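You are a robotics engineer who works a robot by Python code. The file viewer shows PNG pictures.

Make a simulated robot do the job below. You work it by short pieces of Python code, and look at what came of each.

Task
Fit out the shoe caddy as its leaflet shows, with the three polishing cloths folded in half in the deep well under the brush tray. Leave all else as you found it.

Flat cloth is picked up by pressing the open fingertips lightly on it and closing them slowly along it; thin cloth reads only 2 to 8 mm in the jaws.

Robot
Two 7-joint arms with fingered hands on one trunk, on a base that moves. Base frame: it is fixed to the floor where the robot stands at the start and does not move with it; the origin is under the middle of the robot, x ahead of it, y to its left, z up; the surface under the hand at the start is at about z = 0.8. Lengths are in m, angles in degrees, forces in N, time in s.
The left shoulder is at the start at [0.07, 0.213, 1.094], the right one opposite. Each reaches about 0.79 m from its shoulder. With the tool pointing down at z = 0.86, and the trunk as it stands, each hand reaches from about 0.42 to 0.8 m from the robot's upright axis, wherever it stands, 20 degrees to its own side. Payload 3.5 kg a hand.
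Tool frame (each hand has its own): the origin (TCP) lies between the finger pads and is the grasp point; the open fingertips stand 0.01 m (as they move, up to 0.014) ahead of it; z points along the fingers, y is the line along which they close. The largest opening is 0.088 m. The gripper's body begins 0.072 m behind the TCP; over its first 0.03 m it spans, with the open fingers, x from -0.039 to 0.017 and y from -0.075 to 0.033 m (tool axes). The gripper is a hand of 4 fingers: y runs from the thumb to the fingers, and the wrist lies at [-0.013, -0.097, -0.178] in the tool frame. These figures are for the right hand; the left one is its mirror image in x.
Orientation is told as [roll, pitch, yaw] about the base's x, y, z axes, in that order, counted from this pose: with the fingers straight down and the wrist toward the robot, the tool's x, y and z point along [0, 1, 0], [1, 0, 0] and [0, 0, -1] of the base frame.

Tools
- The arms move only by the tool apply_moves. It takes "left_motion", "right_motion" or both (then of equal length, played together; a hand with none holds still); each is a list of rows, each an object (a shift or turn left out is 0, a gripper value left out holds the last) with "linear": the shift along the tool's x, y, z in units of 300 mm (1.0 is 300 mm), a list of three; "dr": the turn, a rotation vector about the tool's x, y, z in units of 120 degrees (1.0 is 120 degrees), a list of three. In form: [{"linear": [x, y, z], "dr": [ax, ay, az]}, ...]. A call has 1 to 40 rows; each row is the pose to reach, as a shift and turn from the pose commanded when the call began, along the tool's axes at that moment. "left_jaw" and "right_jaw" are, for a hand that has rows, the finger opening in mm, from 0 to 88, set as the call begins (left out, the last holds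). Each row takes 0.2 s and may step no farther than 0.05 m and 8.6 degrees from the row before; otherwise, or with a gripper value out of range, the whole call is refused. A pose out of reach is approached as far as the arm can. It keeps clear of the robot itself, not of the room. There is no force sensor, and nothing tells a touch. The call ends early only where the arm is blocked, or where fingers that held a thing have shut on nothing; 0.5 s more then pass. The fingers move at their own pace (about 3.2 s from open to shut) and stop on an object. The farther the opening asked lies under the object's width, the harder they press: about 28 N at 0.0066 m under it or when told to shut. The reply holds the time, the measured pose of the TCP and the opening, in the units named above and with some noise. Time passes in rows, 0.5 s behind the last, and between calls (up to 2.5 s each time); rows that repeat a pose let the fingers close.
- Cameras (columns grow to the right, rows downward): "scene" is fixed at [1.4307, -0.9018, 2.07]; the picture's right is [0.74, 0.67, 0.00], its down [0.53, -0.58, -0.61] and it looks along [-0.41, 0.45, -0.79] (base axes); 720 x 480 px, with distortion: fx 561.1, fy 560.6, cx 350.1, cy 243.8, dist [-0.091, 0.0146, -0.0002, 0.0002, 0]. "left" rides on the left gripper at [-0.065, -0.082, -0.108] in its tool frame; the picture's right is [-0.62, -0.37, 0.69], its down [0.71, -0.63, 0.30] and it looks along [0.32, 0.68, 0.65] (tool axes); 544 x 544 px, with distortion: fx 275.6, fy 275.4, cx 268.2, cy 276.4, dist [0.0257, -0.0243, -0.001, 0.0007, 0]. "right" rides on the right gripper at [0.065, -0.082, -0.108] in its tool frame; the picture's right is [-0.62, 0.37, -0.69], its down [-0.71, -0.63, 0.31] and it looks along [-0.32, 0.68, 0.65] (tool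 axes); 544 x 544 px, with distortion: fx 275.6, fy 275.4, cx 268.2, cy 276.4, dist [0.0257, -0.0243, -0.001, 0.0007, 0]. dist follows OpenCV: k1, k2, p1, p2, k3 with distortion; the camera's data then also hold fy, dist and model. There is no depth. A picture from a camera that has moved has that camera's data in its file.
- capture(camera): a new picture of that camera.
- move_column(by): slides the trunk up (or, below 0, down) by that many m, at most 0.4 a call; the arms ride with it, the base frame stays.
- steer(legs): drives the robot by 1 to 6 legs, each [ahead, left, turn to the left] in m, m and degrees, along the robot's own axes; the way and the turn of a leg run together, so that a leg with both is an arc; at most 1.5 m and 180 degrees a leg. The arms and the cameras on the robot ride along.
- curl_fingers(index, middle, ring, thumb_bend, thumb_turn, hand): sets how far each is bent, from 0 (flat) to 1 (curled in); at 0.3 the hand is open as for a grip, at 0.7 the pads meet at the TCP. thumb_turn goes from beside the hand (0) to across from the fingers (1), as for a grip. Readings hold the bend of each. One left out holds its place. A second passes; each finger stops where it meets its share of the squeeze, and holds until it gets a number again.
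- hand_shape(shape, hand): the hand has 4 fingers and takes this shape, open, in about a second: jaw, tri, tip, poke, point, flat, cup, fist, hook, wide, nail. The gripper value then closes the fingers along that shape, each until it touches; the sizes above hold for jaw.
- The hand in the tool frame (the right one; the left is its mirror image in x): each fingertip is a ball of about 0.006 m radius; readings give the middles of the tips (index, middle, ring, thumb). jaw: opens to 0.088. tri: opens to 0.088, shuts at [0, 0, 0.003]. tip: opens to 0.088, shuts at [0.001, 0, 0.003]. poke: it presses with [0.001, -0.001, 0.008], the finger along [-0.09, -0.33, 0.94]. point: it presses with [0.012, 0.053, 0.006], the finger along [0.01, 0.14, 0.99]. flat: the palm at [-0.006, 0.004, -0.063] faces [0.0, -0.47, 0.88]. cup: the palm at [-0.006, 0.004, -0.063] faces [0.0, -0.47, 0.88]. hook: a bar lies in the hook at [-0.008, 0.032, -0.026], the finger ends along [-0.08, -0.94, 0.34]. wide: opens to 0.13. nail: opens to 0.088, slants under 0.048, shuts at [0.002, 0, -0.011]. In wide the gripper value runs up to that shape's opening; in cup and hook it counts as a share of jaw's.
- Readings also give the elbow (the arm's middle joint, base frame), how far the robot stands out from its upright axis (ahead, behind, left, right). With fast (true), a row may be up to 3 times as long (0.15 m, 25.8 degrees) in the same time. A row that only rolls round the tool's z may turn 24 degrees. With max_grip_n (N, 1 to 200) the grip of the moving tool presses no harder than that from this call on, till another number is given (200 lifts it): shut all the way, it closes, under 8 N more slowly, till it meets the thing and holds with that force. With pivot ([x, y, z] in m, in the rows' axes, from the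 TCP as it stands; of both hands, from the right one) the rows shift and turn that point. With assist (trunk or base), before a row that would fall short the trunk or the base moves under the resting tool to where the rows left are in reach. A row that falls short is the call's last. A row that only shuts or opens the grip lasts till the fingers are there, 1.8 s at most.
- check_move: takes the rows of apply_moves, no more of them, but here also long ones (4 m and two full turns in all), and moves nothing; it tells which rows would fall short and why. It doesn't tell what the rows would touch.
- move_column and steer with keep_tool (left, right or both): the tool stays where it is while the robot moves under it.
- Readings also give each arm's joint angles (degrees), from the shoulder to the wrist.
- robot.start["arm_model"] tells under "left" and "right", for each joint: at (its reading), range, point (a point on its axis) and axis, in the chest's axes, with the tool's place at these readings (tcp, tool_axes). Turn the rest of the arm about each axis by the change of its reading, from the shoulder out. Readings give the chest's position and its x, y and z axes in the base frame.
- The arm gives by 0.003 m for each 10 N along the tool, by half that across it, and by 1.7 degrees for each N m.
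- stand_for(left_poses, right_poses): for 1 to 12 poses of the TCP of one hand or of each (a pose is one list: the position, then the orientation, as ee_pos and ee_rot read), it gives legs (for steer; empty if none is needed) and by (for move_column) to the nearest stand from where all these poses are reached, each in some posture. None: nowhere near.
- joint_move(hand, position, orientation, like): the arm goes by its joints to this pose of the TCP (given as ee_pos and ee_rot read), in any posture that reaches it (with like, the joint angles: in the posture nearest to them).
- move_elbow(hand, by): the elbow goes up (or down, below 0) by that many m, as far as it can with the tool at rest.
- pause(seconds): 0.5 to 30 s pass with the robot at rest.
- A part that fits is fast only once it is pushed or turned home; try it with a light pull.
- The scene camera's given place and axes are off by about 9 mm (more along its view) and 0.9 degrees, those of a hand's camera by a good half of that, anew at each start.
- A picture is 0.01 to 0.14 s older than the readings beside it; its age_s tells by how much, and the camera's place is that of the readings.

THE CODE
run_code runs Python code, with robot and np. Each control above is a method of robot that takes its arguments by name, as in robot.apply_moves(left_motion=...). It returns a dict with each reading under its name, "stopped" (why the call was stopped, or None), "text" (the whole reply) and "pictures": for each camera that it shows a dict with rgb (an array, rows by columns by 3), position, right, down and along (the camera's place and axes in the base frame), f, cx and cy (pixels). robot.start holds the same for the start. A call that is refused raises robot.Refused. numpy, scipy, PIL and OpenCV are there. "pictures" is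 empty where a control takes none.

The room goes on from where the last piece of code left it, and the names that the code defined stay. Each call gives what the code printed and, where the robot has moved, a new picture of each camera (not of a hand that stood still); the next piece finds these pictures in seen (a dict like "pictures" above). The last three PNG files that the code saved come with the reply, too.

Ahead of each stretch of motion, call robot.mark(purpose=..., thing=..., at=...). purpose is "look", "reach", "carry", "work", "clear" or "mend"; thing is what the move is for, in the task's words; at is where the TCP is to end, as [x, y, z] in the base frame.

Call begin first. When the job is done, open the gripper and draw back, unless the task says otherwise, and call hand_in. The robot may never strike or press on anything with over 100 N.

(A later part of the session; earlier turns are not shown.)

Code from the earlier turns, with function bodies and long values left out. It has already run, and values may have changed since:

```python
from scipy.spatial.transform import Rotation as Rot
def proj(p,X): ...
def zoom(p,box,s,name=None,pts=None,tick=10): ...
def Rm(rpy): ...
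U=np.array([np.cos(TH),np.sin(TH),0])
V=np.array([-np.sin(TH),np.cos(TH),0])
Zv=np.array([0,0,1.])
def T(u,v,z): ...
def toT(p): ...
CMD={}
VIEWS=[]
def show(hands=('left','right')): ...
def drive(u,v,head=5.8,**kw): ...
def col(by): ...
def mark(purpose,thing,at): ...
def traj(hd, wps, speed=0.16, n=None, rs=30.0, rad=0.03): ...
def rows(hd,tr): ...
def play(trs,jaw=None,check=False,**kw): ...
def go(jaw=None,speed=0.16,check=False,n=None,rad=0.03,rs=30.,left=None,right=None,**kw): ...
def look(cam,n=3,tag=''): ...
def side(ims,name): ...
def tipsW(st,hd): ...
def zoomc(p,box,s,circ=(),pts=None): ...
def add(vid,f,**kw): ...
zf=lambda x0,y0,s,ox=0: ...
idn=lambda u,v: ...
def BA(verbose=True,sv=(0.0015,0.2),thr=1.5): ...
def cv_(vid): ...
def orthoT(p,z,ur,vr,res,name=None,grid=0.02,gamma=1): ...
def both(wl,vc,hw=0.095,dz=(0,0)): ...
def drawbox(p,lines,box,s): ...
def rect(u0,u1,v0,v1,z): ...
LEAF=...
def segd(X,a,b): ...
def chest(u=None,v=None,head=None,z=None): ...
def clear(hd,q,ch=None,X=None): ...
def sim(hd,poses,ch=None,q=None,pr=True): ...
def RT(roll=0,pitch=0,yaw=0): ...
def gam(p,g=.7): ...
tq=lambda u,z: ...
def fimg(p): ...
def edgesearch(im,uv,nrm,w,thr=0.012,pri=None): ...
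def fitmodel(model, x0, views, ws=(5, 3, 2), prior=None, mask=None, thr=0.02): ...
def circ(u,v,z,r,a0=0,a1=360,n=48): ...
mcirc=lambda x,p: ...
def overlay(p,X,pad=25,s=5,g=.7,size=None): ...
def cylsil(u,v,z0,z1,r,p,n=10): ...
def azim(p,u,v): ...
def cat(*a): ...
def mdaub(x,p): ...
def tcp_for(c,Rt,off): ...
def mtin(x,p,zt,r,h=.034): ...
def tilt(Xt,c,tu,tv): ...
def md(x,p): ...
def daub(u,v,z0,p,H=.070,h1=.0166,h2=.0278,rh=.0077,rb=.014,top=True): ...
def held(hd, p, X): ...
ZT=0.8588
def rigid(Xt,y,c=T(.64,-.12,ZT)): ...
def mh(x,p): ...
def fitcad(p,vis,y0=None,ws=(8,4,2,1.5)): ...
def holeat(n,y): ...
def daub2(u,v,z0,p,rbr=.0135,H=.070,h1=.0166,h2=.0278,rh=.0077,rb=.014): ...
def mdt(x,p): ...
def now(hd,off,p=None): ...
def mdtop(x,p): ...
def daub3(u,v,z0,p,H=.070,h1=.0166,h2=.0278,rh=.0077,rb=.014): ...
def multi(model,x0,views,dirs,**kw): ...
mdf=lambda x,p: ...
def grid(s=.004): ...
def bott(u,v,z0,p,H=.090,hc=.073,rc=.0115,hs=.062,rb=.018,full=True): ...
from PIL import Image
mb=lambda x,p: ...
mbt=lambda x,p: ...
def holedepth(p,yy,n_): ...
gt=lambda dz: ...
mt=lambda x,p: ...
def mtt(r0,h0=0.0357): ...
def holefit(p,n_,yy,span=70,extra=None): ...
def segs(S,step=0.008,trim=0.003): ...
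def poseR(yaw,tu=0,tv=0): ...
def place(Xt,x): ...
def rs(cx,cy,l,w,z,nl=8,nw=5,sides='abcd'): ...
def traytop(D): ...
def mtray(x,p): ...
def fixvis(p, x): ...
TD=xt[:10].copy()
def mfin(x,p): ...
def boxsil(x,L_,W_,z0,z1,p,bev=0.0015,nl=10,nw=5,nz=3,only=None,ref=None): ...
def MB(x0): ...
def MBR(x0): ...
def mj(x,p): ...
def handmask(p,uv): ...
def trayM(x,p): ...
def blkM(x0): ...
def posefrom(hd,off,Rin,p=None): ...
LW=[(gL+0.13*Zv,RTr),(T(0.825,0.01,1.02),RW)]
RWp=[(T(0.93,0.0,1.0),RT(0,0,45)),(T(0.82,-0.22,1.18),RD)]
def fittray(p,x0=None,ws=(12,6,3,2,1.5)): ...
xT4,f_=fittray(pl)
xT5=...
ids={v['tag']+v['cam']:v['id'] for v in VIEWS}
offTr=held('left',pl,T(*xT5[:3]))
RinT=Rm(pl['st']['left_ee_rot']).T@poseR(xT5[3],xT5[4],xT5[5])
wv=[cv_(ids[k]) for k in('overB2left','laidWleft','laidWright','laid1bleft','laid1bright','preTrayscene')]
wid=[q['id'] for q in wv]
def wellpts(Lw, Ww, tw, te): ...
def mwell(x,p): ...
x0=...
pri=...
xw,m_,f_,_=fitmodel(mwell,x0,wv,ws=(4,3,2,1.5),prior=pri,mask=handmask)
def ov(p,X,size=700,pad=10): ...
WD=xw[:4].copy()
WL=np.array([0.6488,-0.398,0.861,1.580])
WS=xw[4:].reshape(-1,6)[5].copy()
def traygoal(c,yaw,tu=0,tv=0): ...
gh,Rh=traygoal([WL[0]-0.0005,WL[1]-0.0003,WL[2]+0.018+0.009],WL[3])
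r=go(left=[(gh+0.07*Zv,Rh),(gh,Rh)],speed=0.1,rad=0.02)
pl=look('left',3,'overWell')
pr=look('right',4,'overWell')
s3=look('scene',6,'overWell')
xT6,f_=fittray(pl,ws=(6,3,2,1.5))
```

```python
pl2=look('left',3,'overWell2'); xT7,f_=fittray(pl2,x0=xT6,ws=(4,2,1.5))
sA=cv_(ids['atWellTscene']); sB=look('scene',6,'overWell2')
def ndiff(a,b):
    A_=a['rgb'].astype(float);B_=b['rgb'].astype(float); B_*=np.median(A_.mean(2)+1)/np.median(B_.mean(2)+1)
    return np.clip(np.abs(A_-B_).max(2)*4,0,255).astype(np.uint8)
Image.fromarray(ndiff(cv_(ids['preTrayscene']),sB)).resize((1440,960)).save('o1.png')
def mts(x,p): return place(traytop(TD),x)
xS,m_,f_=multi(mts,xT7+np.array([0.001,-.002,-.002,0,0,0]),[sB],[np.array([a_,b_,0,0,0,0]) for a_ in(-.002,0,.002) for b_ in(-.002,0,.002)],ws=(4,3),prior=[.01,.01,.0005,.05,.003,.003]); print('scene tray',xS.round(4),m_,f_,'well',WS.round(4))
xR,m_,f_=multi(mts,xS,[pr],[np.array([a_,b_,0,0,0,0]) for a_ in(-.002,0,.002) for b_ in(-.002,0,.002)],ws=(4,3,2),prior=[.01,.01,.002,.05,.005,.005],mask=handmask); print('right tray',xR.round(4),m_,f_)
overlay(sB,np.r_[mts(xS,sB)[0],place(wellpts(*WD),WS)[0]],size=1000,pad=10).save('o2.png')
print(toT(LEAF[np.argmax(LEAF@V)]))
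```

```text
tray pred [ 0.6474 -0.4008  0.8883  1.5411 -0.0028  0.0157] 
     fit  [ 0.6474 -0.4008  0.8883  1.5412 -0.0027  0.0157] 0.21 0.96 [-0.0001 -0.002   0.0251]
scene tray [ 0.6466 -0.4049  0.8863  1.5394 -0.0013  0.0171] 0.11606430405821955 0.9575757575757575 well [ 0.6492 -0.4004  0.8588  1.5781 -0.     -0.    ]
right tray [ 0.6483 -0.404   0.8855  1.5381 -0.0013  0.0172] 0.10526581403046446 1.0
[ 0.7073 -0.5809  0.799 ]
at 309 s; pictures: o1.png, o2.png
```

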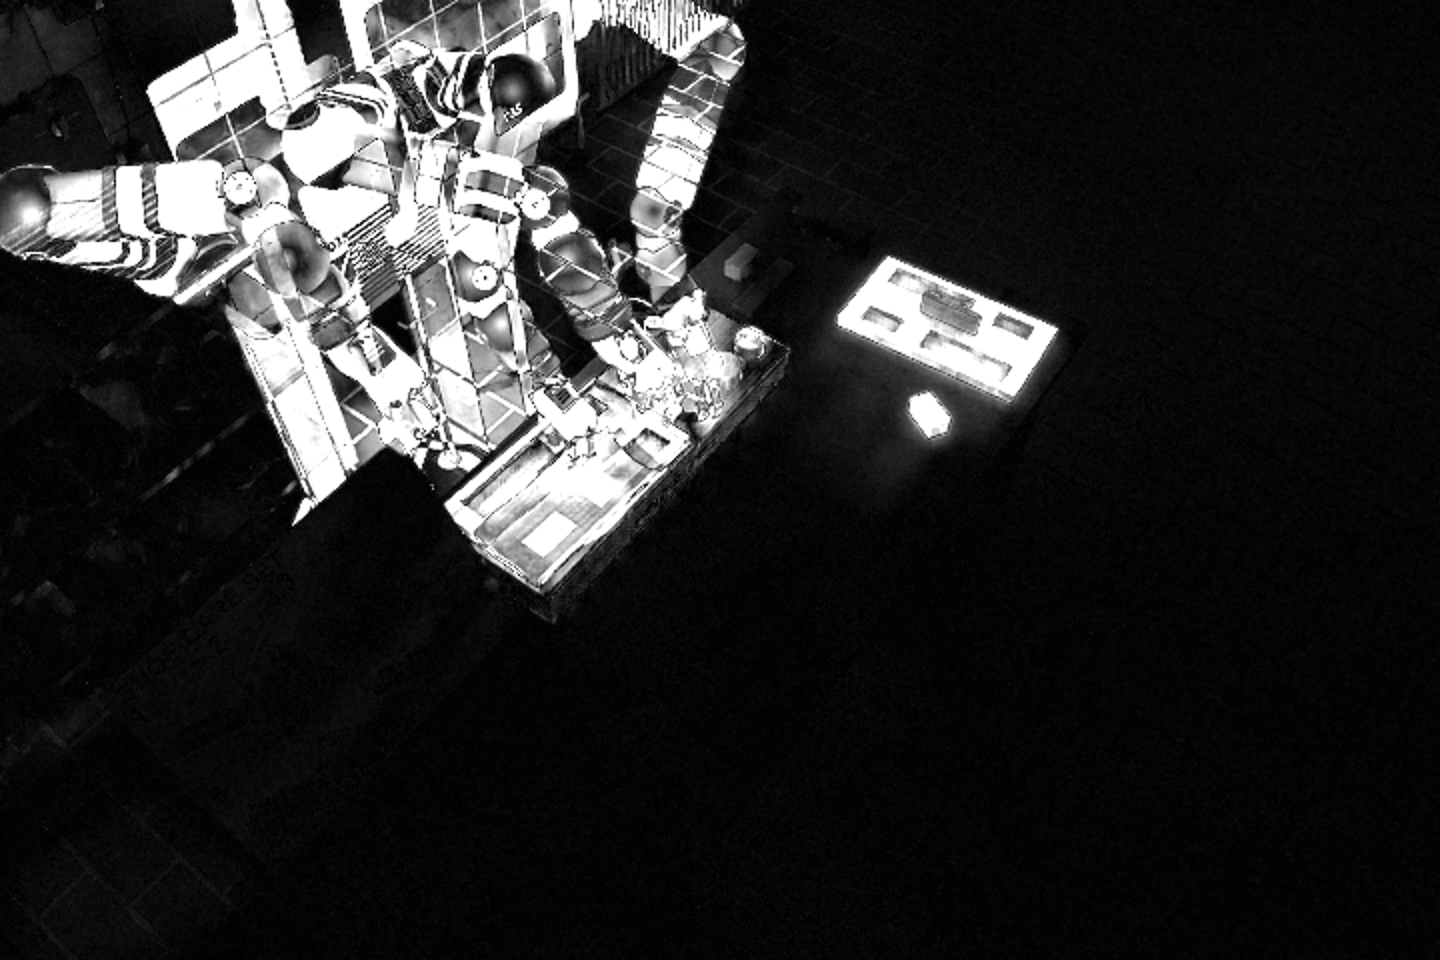

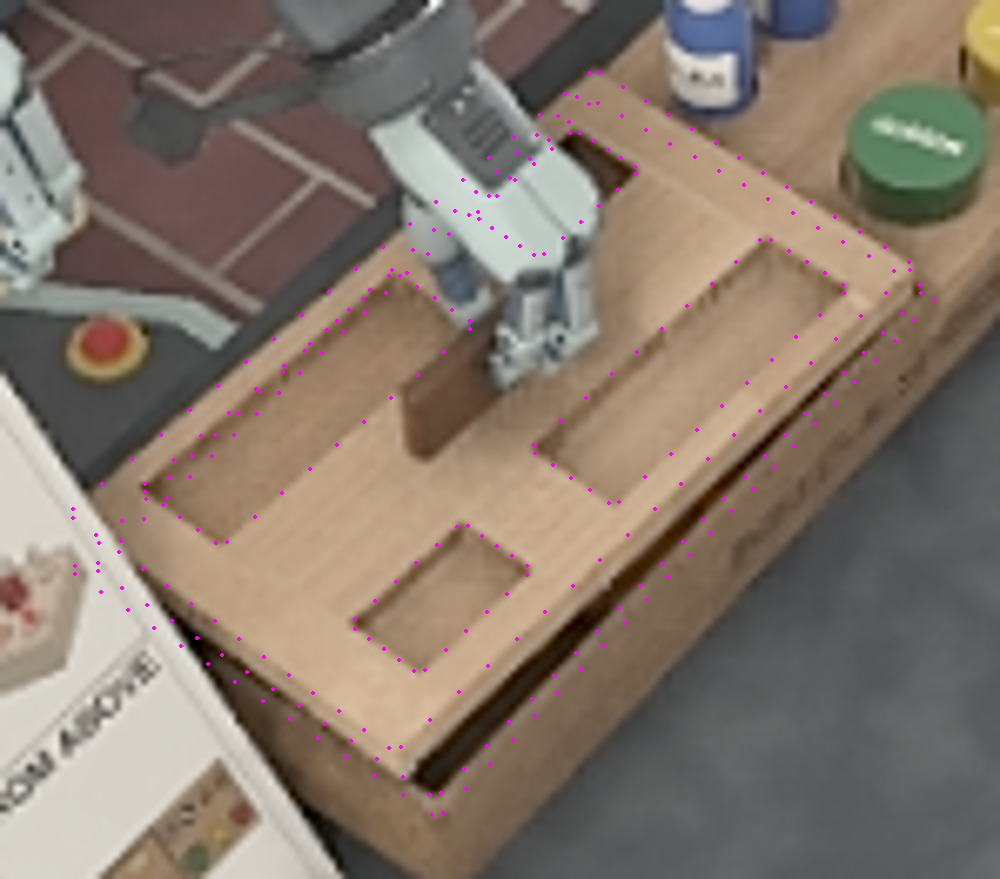

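```python
prA=cv_(ids['atWellTright'])
def mcorner(x,p):
    Lw,Ww,tw,te=WD
    S=[((-Lw/2,-Ww/2,0),(-Lw/2,Ww/2-0.01,0),24),((-Lw/2-te,-Ww/2-tw,0),(-Lw/2-te,Ww/2-0.01,0),24),((-Lw/2,-Ww/2,0),(-Lw/2+0.018,-Ww/2,0),6),((-Lw/2-te,-Ww/2-tw,0),(-Lw/2+0.016,-Ww/2-tw,0),6)]
    return place(segs(S,trim=.002),x)
xc,m_,f_=multi(mcorner,[.649,-.400,.8588,1.580,0,0],[prA],[np.array([a_,b_,0,0,0,0]) for a_ in(-.002,0,.002) for b_ in(-.002,0,.002)],ws=(3,2,1.5),prior=[.01,.01,.0003,.003,.001,.001]); print('well by right',xc.round(4),m_,f_)
xR,m_,f_=multi(mts,[.6483,-.404,.8588+.0273,1.5395,-.002,.0165],[pr],[np.array([a_,b_,0,0,0,0]) for a_ in(-.002,0,.002) for b_ in(-.002,0,.002)],ws=(4,3,2),prior=[.01,.01,.0002,.003,.001,.001],mask=handmask); print('right tray',xR.round(4),m_,f_)
print('diff',(xR-xc).round(4))
print(prA['position'],pr['position'])
side([ov(prA,mcorner(xc,prA)[0],800),ov(pr,mts(xR,pr)[0],800)],'o1.png')
```

```text
well by right [ 0.6488 -0.3996  0.8588  1.58   -0.      0.    ] 0.23928216195669483 0.9848484848484849
right tray [ 0.648  -0.4041  0.8861  1.5389 -0.002   0.0165] 0.11222471138581816 0.9846153846153847
diff [-0.0008 -0.0045  0.0273 -0.041  -0.002   0.0165]
[ 0.6053 -0.4847  1.2863] [ 0.6044 -0.4883  1.286 ]
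at 309 s; pictures: o1.png
```

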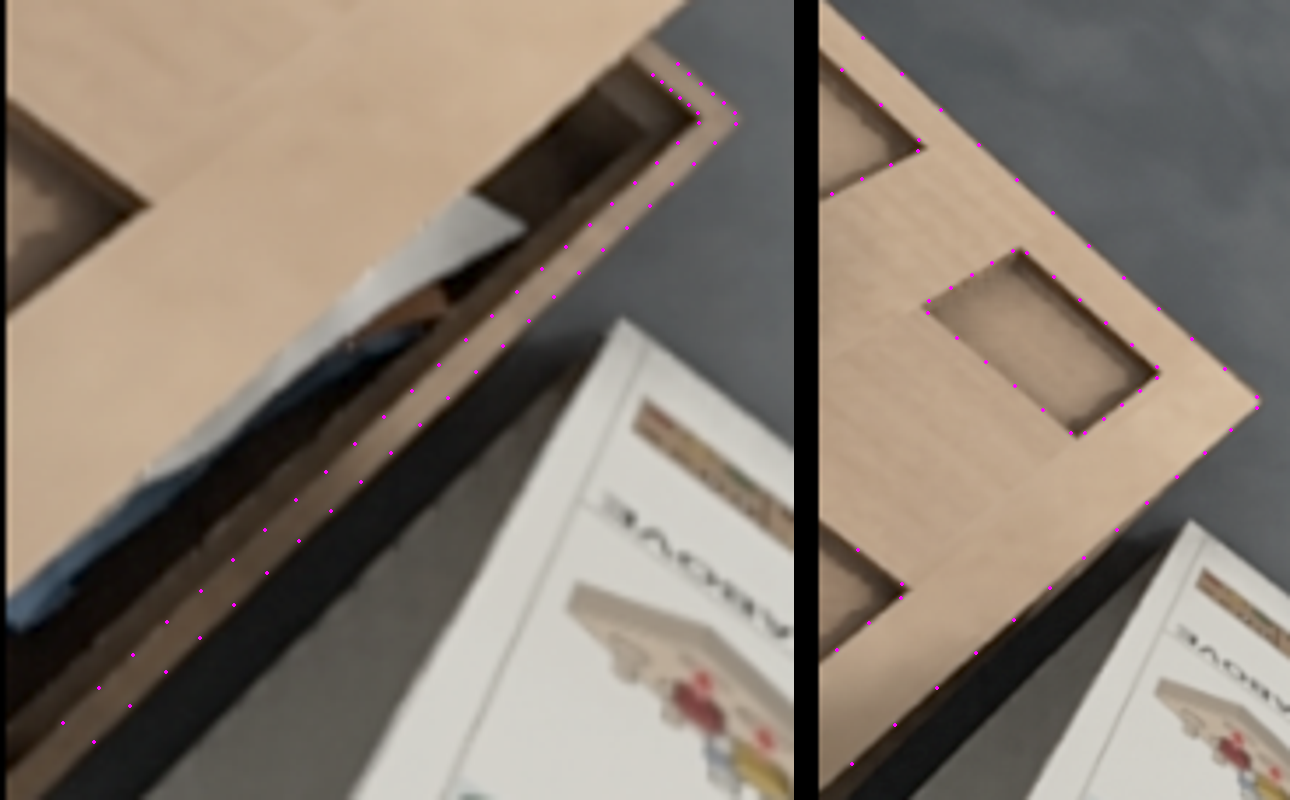

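```python
offTr=held('left',pl2,T(*xT7[:3])); RinT=Rm(pl2['st']['left_ee_rot']).T@poseR(xT7[3],xT7[4],xT7[5])
WL=np.array([0.6489,-0.3963,0.861,1.5812])
def biased(hd,p,R_,view):
    st=view['st']; bp_=np.array(st[hd+'_ee_pos'])-CMD[hd][0]; bR=Rm(st[hd+'_ee_rot'])@CMD[hd][1].T
    return p-bp_,bR.T@R_
gh,Rh=biased('left',*traygoal([WL[0],WL[1],WL[2]+0.018+0.0035],WL[3]),pl2); print(toT(gh))
r=go(left=[(gh,Rh)],n=4)
show(['left'])
def traycheck(tag):
    pl=look('left',3,tag); pr=look('right',4,tag); sB=look('scene',6,tag); x,f_=fittray(pl,ws=(6,3,2,1.5))
    x0=x+np.array([0,-.004,-.0022,-.002,0,0])
    xS,m_,f_=multi(mts,x0,[sB],[np.array([a_,b_,0,0,0,0]) for a_ in(-.002,0,.002) for b_ in(-.002,0,.002)],ws=(4,3),prior=[.01,.01,.0003,.05,.003,.003]); print('scene-well',(xS-WS).round(4),round(f_,2))
    xR,m_,f_=multi(mts,x0,[pr],[np.array([a_,b_,0,0,0,0]) for a_ in(-.002,0,.002) for b_ in(-.002,0,.002)],ws=(4,3,2),prior=[.01,.01,.0003,.003,.002,.002],mask=handmask); print('right-well',(xR-xc).round(4),round(f_,2))
    print('left-well',(x[:4]-WL).round(4))
    side([zoom(gam(sB),(205,180,355,320),6),zoom(gam(pr),(0,220,200,420),4.2)],'o1.png')
    return pl,x
pl2,xT7=traycheck('rimWell')
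```

```text
[ 0.6519 -0.3931  0.9073]
t 309.9 stopped None base [ 0.1284 -0.3553] 5.8 chest z 1.1597
left T [ 0.651  -0.3957  0.9076] rot [-1.8, 0.3, 10.3] err [-0.0009 -0.0026  0.0003] w 0.0003 elb [ 0.454 -0.224  1.29 ] q [121.0, -11.0, 47.4, 94.2, 50.1, 8.3, 19.2]
   tips [[-0.0089, 0.0059, 0.0035], [0.0069, 0.0073, 0.0028], [0.0216, -0.0036, -0.0566], [-0.0007, -0.0119, 0.0028]]
tray pred [ 0.649  -0.3967  0.8825  1.5778  0.0028  0.0056] 
     fit  [ 0.6487 -0.3967  0.8823  1.5854  0.0101 -0.001 ] 0.2 0.89 [ 0.     -0.0023  0.0253]
scene-well [-0.0011 -0.0008  0.0213  0.0089  0.0103  0.0049] 0.96
right-well [ 0.001  -0.001   0.0213  0.0036  0.0103 -0.001 ] 0.97
left-well [-0.0002 -0.0004  0.0213  0.0042]
at 310 s; pictures: scene, left, o1.png
```

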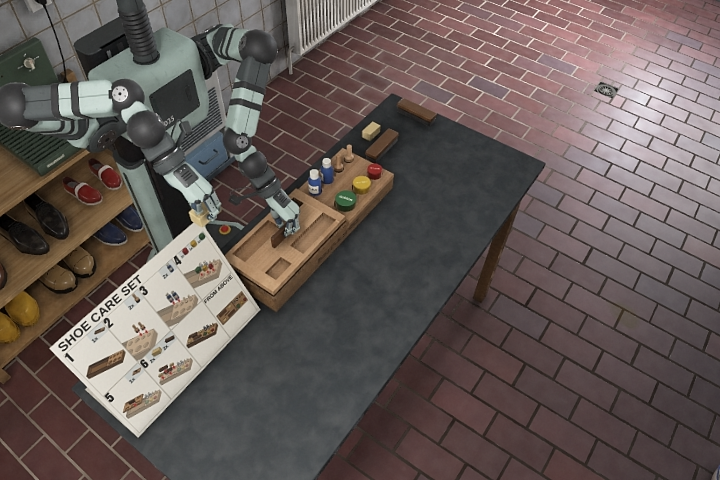

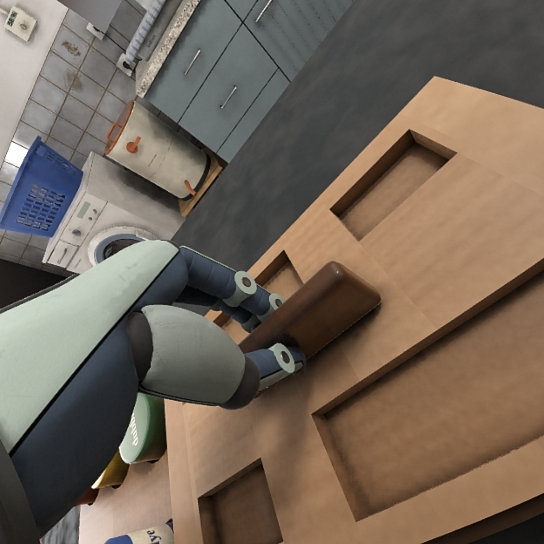

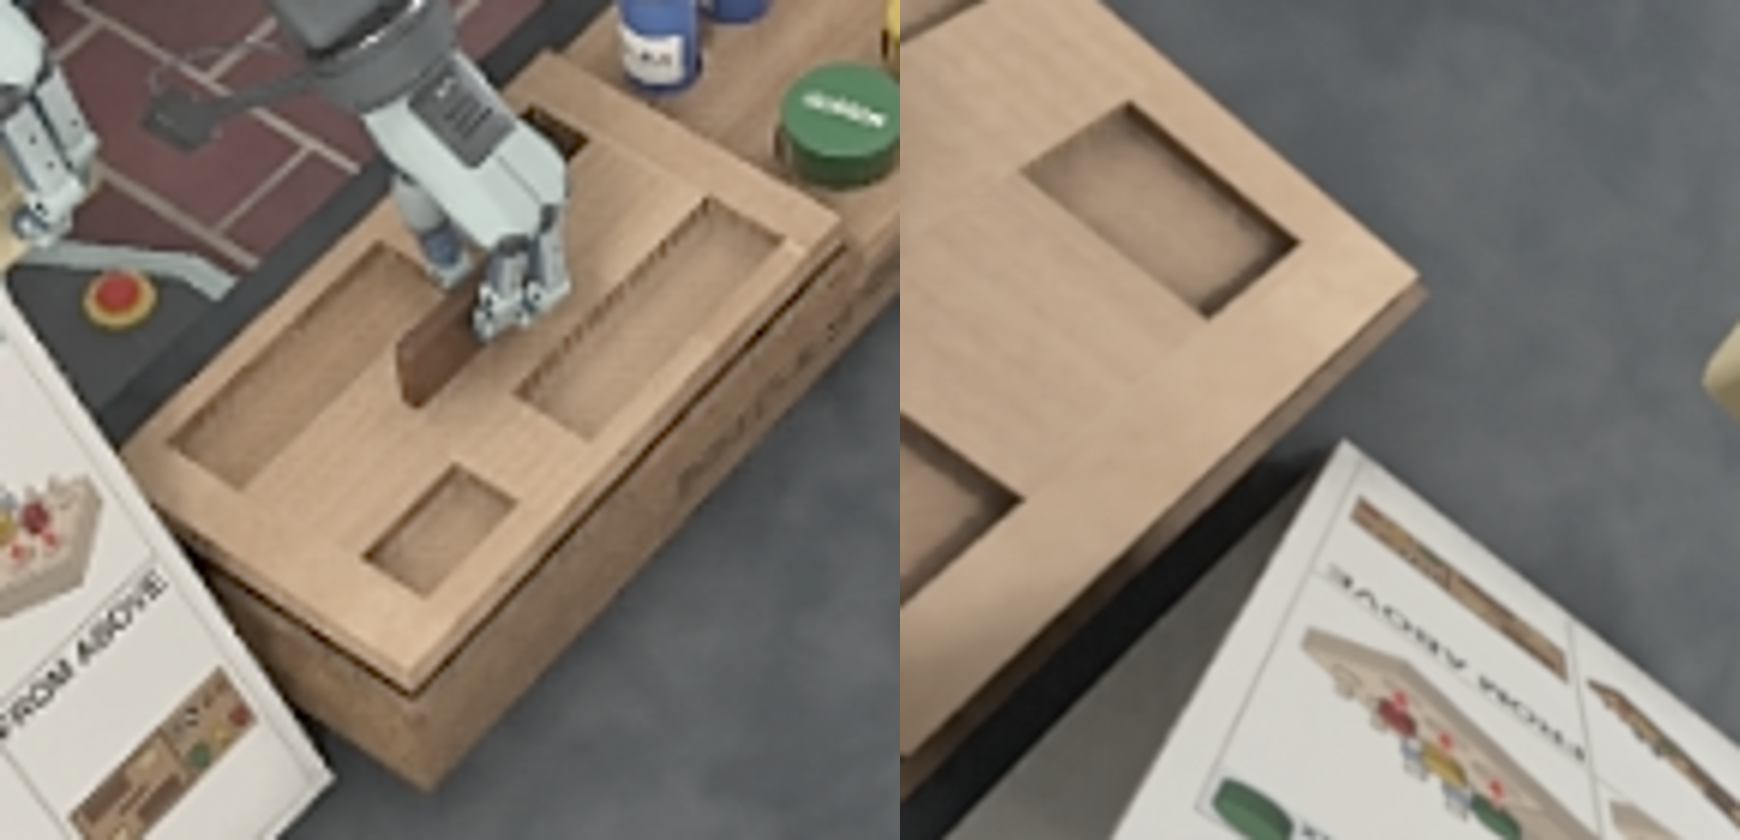

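```python
Rh=Rot.from_rotvec(-0.004*Zv).as_matrix()@Rh
g1=gh+0.0008*V-0.011*Zv
r=go(left=[(gh+0.0008*V-0.001*Zv,Rh),(g1,Rh)],n=4,rad=0.001)
show(['left'])
offTr=held('left',pl2,T(*xT7[:3])); RinT=Rm(pl2['st']['left_ee_rot']).T@poseR(xT7[3],xT7[4],xT7[5])
pl2,xT8=traycheck('inWell')
if abs(xT8[4])<0.025 and abs(xT8[5])<0.015 and xT8[2]-WL[2]<0.0115:
    g1=g1-0.009*Zv
    r=go(left=[(g1,Rh)],n=3); show(['left'])
    pl2,xT8=traycheck('inWell2')
```

```text
t 311.0 stopped None base [ 0.1284 -0.3553] 5.8 chest z 1.16
left T [ 0.6516 -0.3954  0.9027] rot [-1.9, 0.0, 10.3] err [-0.0003 -0.003   0.0064] w 0.0003 elb [ 0.456 -0.225  1.286] q [120.0, -11.3, 46.7, 93.6, 49.7, 9.1, 19.2]
   tips [[-0.0089, 0.0058, 0.0037], [0.0071, 0.0059, 0.0022], [0.0216, -0.0036, -0.0566], [-0.0006, -0.0122, 0.0019]]
tray pred [ 0.6493 -0.3963  0.8774  1.5854  0.0048  0.0004] 
     fit  [ 0.6495 -0.3968  0.8783  1.6286 -0.0042 -0.0007] 0.16 0.96 [-0.0005 -0.0022  0.0245]
scene-well [-0.0007 -0.0004  0.0173  0.0501 -0.0039  0.0002] 0.98
right-well [ 0.0012 -0.0006  0.0172  0.0467 -0.0041 -0.0007] 0.99
left-well [ 0.0006 -0.0005  0.0173  0.0474]
at 311 s; pictures: scene, left, o1.png
```

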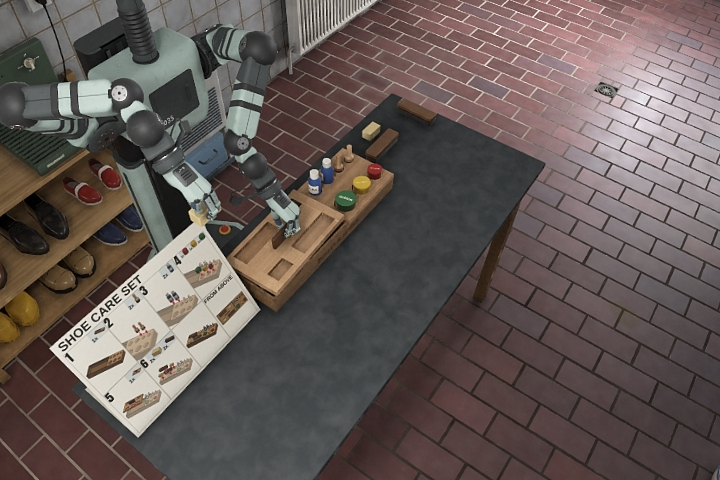

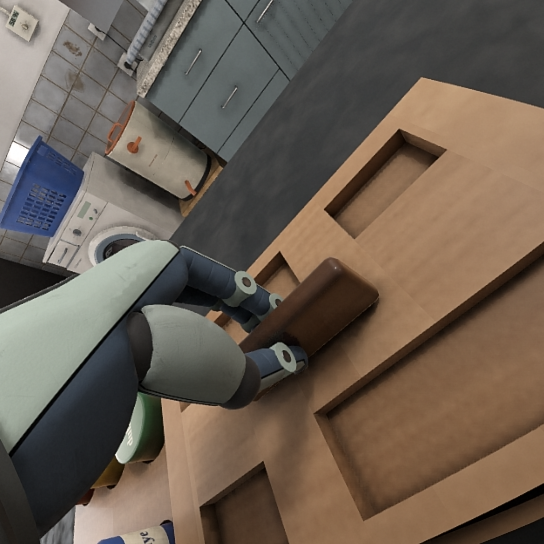

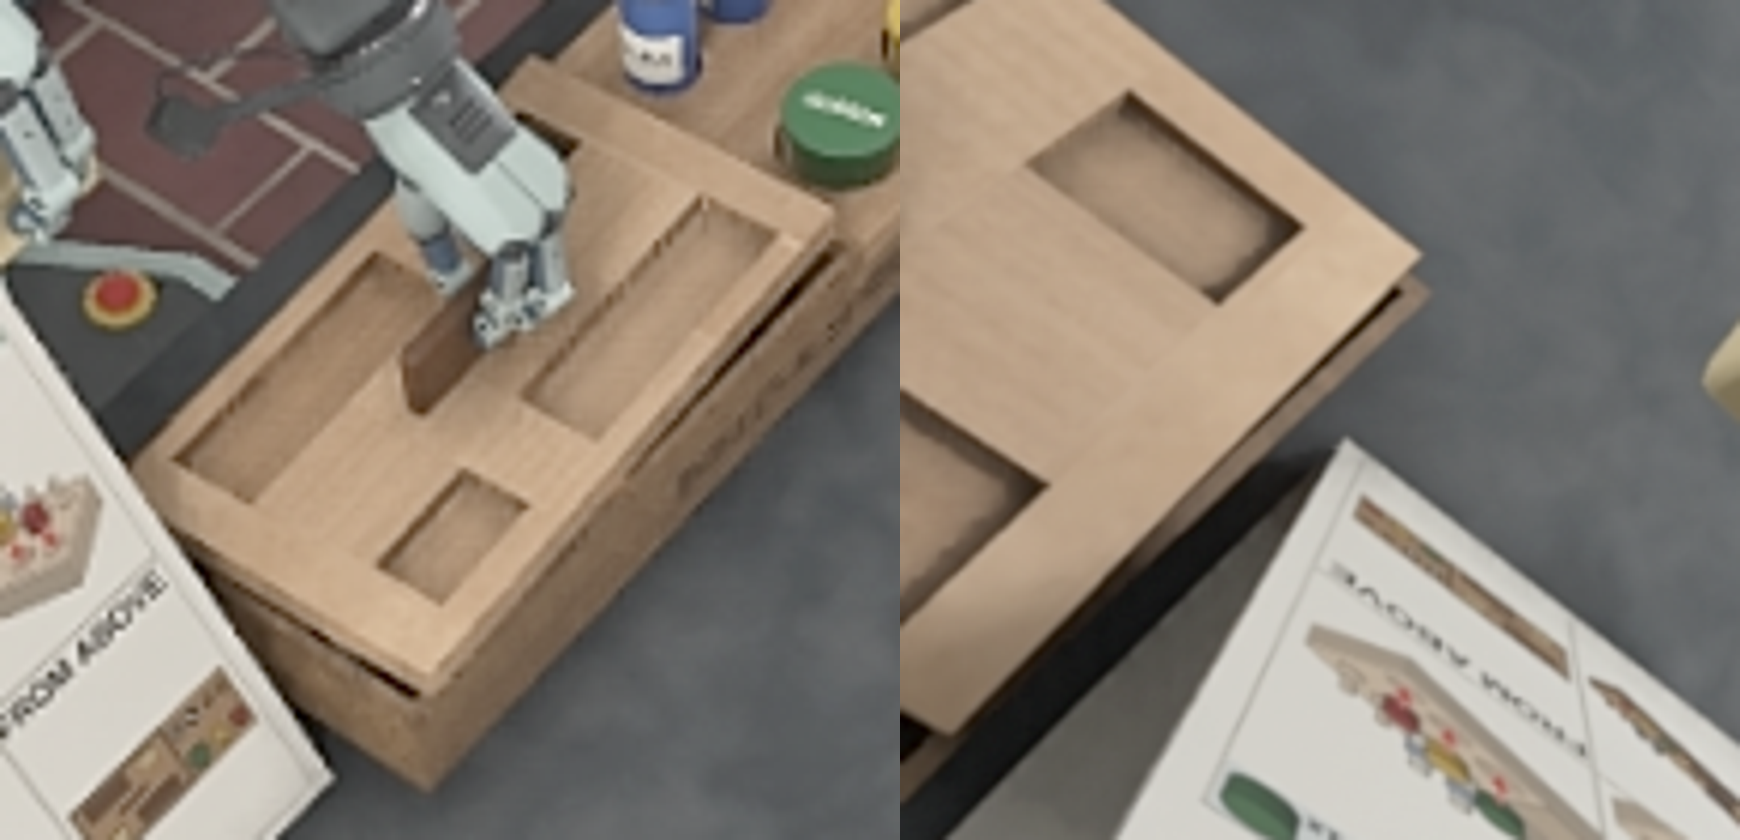

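```python
offTr=held('left',pl2,T(*xT8[:3]))+np.array([0,0,0.0005]); RinT=Rm(pl2['st']['left_ee_rot']).T@poseR(xT8[3],xT8[4],xT8[5])
Rh2=Rot.from_rotvec(-0.047*Zv).as_matrix()@Rh
gc=g1+0.0087*Zv-0.0002*U+0.0002*V
mark('mend','brush tray',gc-0.019*Zv)
r=go(left=[(gc,Rh)],n=1)
r=go(left=[(gc,Rh2)],n=3)
show(['left'])
pl2,xT9=traycheck('rimWell2')
```

```text
t 313.6 stopped None base [ 0.1284 -0.3553] 5.8 chest z 1.1596
left T [ 0.6511 -0.3943  0.9053] rot [-1.6, 0.5, 7.7] err [-0.0006 -0.0022  0.0003] w 0.0003 elb [ 0.455 -0.22   1.291] q [121.0, -10.2, 46.6, 95.0, 48.0, 9.0, 16.6]
   tips [[-0.0089, 0.0058, 0.0037], [0.0071, 0.0059, 0.0022], [0.0216, -0.0036, -0.0566], [0.0006, -0.0121, 0.0035]]
tray pred [ 0.6487 -0.3956  0.8804  1.5832  0.0047 -0.0055] 
     fit  [ 0.6485 -0.3956  0.8801  1.5626  0.011  -0.0032] 0.16 0.93 [-0.0005 -0.0024  0.0252]
scene-well [-0.001   0.001   0.0191 -0.0179  0.0117 -0.0019] 0.96
right-well [ 0.0006  0.0009  0.0191 -0.0186  0.0111 -0.0032] 0.97
left-well [-0.0004  0.0007  0.0191 -0.0186]
at 314 s; pictures: scene, o1.png
```

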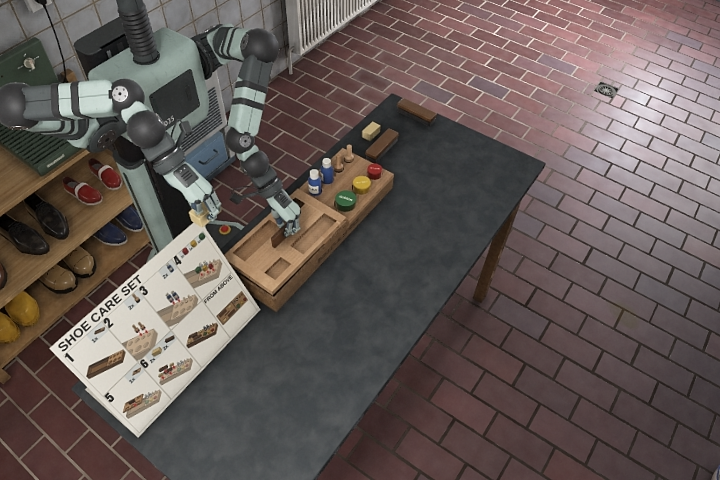

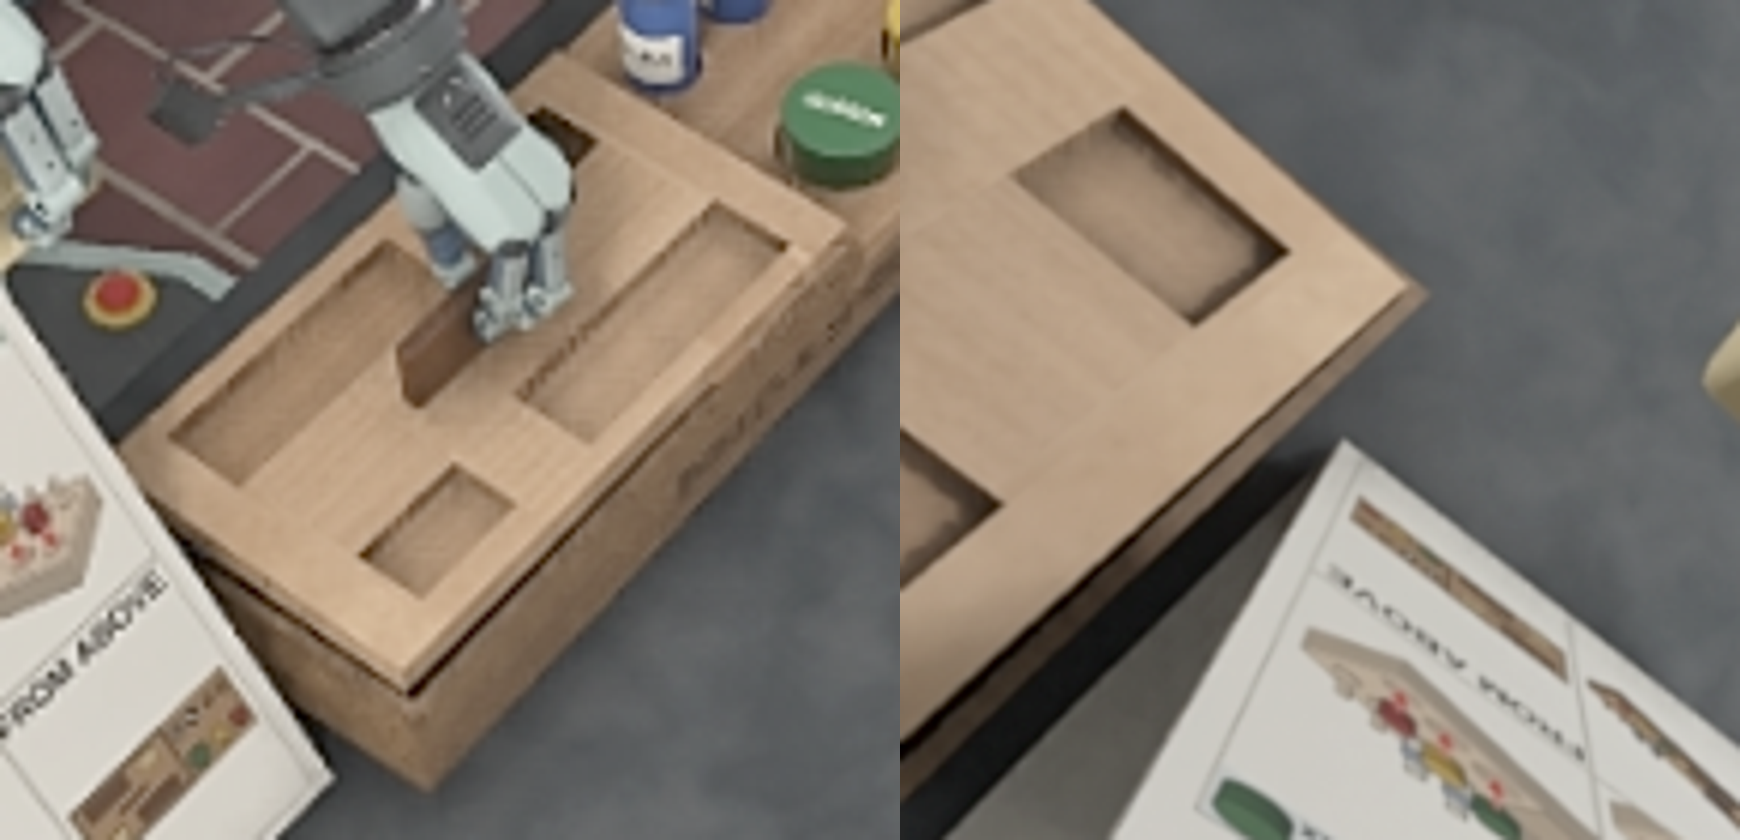

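```python
offTr=held('left',pl2,T(*xT9[:3])); RinT=Rm(pl2['st']['left_ee_rot']).T@poseR(xT9[3],xT9[4],xT9[5])
Rh3=Rot.from_rotvec(0.0186*Zv).as_matrix()@Rh2
gc=gc-0.0008*V+0.0002*U
r=go(left=[(gc,Rh3)],n=2)
show(['left'])
pl2,xA=traycheck('rimWell3')
e=xA[:4]-WL
if abs(e[0])+abs(e[3])*0.154<0.0014 and abs(e[1]-0.0001)+abs(e[3])*0.088<0.0012:
    g1=gc-0.006*Zv
    r=go(left=[(g1,Rh3)],n=1); show(['left'])
    offTr=held('left',pl2,T(*xA[:3])); RinT=Rm(pl2['st']['left_ee_rot']).T@poseR(xA[3],xA[4],xA[5])
    pl2,xA=traycheck('inWell3')
```

```text
t 314.5 stopped None base [ 0.1284 -0.3553] 5.8 chest z 1.1596
left T [ 0.6508 -0.395   0.905 ] rot [-1.9, 0.4, 8.5] err [-0.0011 -0.002  -0.    ] w 0.0003 elb [ 0.455 -0.221  1.29 ] q [120.9, -10.4, 46.7, 94.9, 48.4, 9.2, 17.6]
   tips [[-0.0089, 0.0058, 0.0037], [0.0071, 0.0059, 0.0022], [0.0216, -0.0036, -0.0566], [0.0006, -0.0121, 0.0035]]
tray pred [ 0.6483 -0.3964  0.8798  1.5766  0.0091  0.0021] 
     fit  [ 0.6485 -0.3963  0.8798  1.5709  0.0046  0.0023] 0.2 0.93 [-0.0004 -0.0022  0.0252]
scene-well [-0.0007 -0.0002  0.0188 -0.0085  0.0049  0.0035] 0.95
right-well [ 0.0014  0.      0.0188 -0.0109  0.0047  0.0022] 1.0
left-well [-0.0004 -0.      0.0188 -0.0103]
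at 314 s; pictures: scene, o1.png
```

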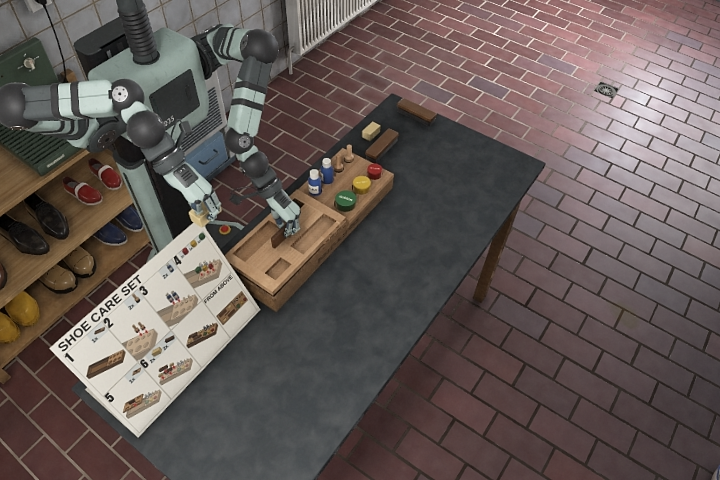

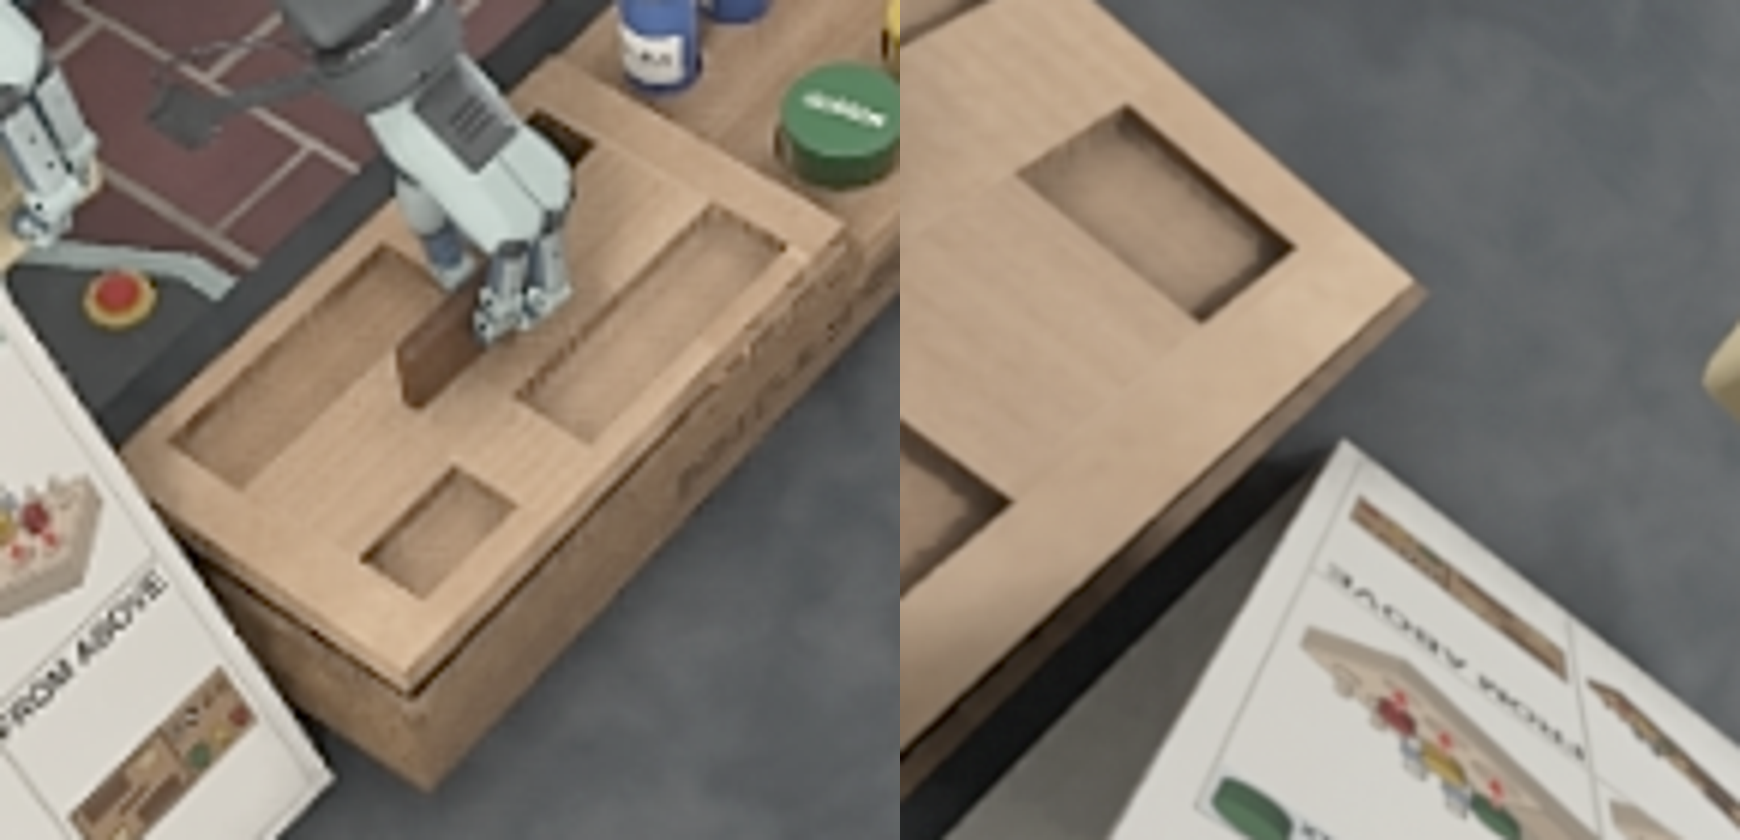

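```python
offTr=held('left',pl2,T(*xA[:3])); RinT=Rm(pl2['st']['left_ee_rot']).T@poseR(xA[3],xA[4],xA[5])
Rh4=Rot.from_rotvec(0.0105*Zv).as_matrix()@Rh3
g1=gc-0.0055*Zv
r=play({'left':[(gc,Rh4),(gc-0.001*Zv,Rh4),(g1,Rh4)]},None)
show(['left'])
pl2,xA=traycheck('inWell3')
```

```text
t 315.4 stopped None base [ 0.1284 -0.3553] 5.8 chest z 1.1596
left T [ 0.6513 -0.3953  0.9   ] rot [-1.8, 0.4, 9.0] err [-0.0006 -0.0024  0.0005] w 0.0003 elb [ 0.456 -0.223  1.286] q [120.2, -10.9, 46.4, 94.2, 48.6, 9.3, 18.0]
   tips [[-0.0089, 0.0058, 0.0037], [0.0071, 0.0059, 0.0022], [0.0216, -0.0036, -0.0566], [0.0006, -0.0121, 0.0035]]
tray pred [ 0.649  -0.3966  0.8748  1.5796  0.0047  0.0006] 
     fit  [ 0.6493 -0.3963  0.8748  1.579   0.0071 -0.0001] 0.21 0.92 [-0.0001 -0.0018  0.0252]
scene-well [-0.0005  0.0001  0.0138  0.0001  0.0073  0.0021] 0.97
right-well [ 0.0014  0.0002  0.0137 -0.0028  0.0072 -0.0001] 0.98
left-well [ 0.0004  0.      0.0138 -0.0022]
at 315 s; pictures: scene, left, o1.png
```

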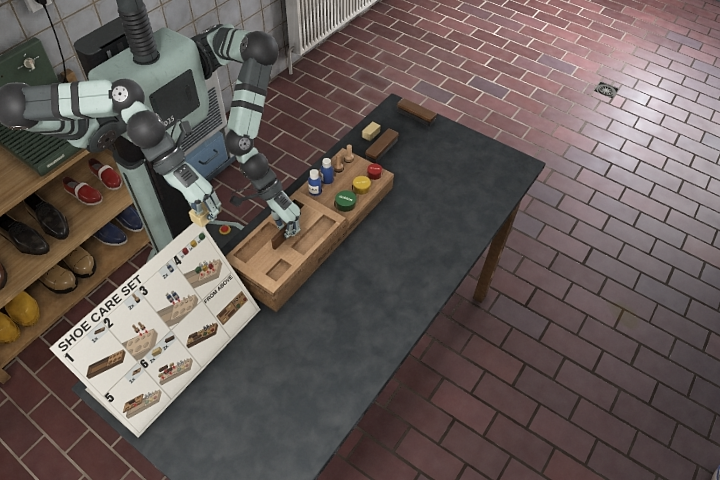

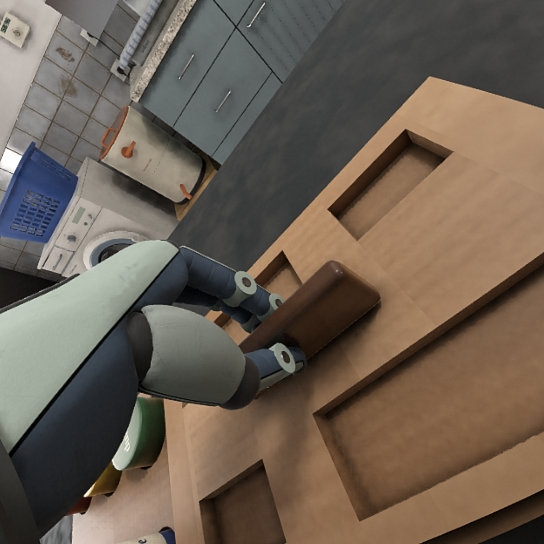

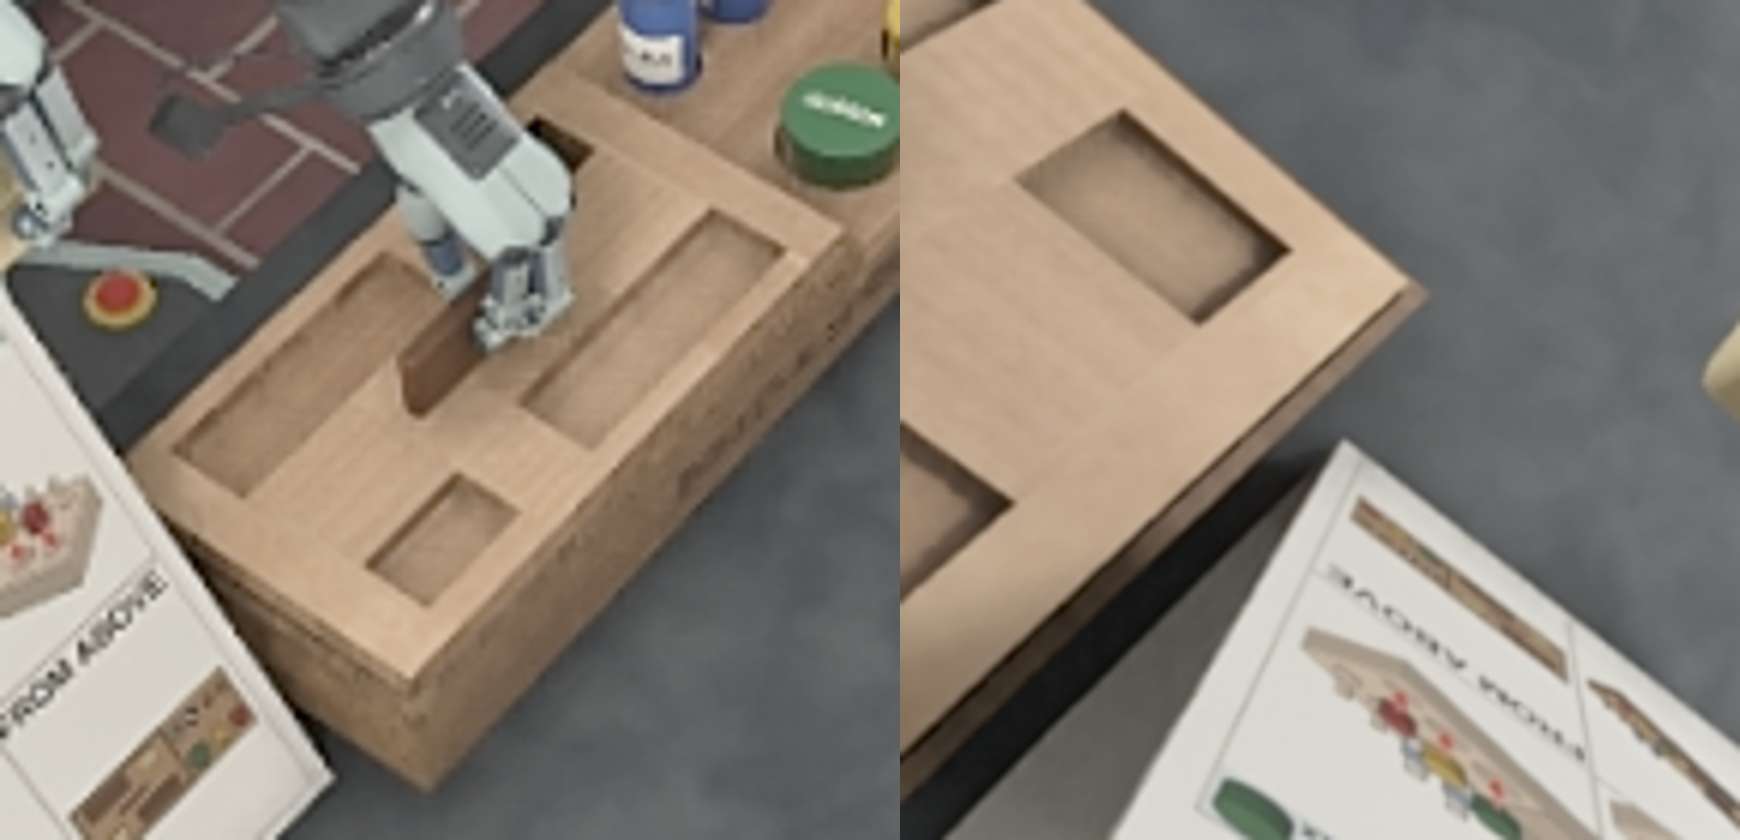

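```python
g2=g1-0.0145*Zv
mark('carry','brush tray',g2)
r=go(left=[(g2,Rh4)],n=4)
show(['left'])
offTr=held('left',pl2,T(*xA[:3])); RinT=Rm(pl2['st']['left_ee_rot']).T@poseR(xA[3],xA[4],xA[5])
pl2,xA=traycheck('seatWell')
```

```text
t 316.5 stopped None base [ 0.1284 -0.3553] 5.8 chest z 1.1598
left T [ 0.6512 -0.3951  0.8893] rot [-1.8, 0.2, 9.1] err [-0.0007 -0.0022  0.0043] w 0.0005 elb [ 0.459 -0.226  1.278] q [118.5, -11.6, 45.4, 93.6, 48.1, 10.5, 18.2]
   tips [[-0.009, 0.006, 0.0032], [0.0071, 0.0059, 0.0022], [0.0216, -0.0036, -0.0566], [0.0006, -0.0121, 0.0035]]
tray pred [ 0.6493 -0.3961  0.8641  1.5807  0.0037 -0.0003] 
     fit  [ 0.6493 -0.3961  0.864   1.5841 -0.0041 -0.0005] 0.14 0.99 [-0.     -0.0019  0.0253]
scene-well [-0.001   0.0001  0.003   0.0071 -0.0032  0.001 ] 0.97
right-well [ 0.0013  0.0002  0.003   0.0023 -0.004  -0.0006] 0.98
left-well [0.0004 0.0002 0.003  0.0029]
at 317 s; pictures: scene, left, o1.png
```

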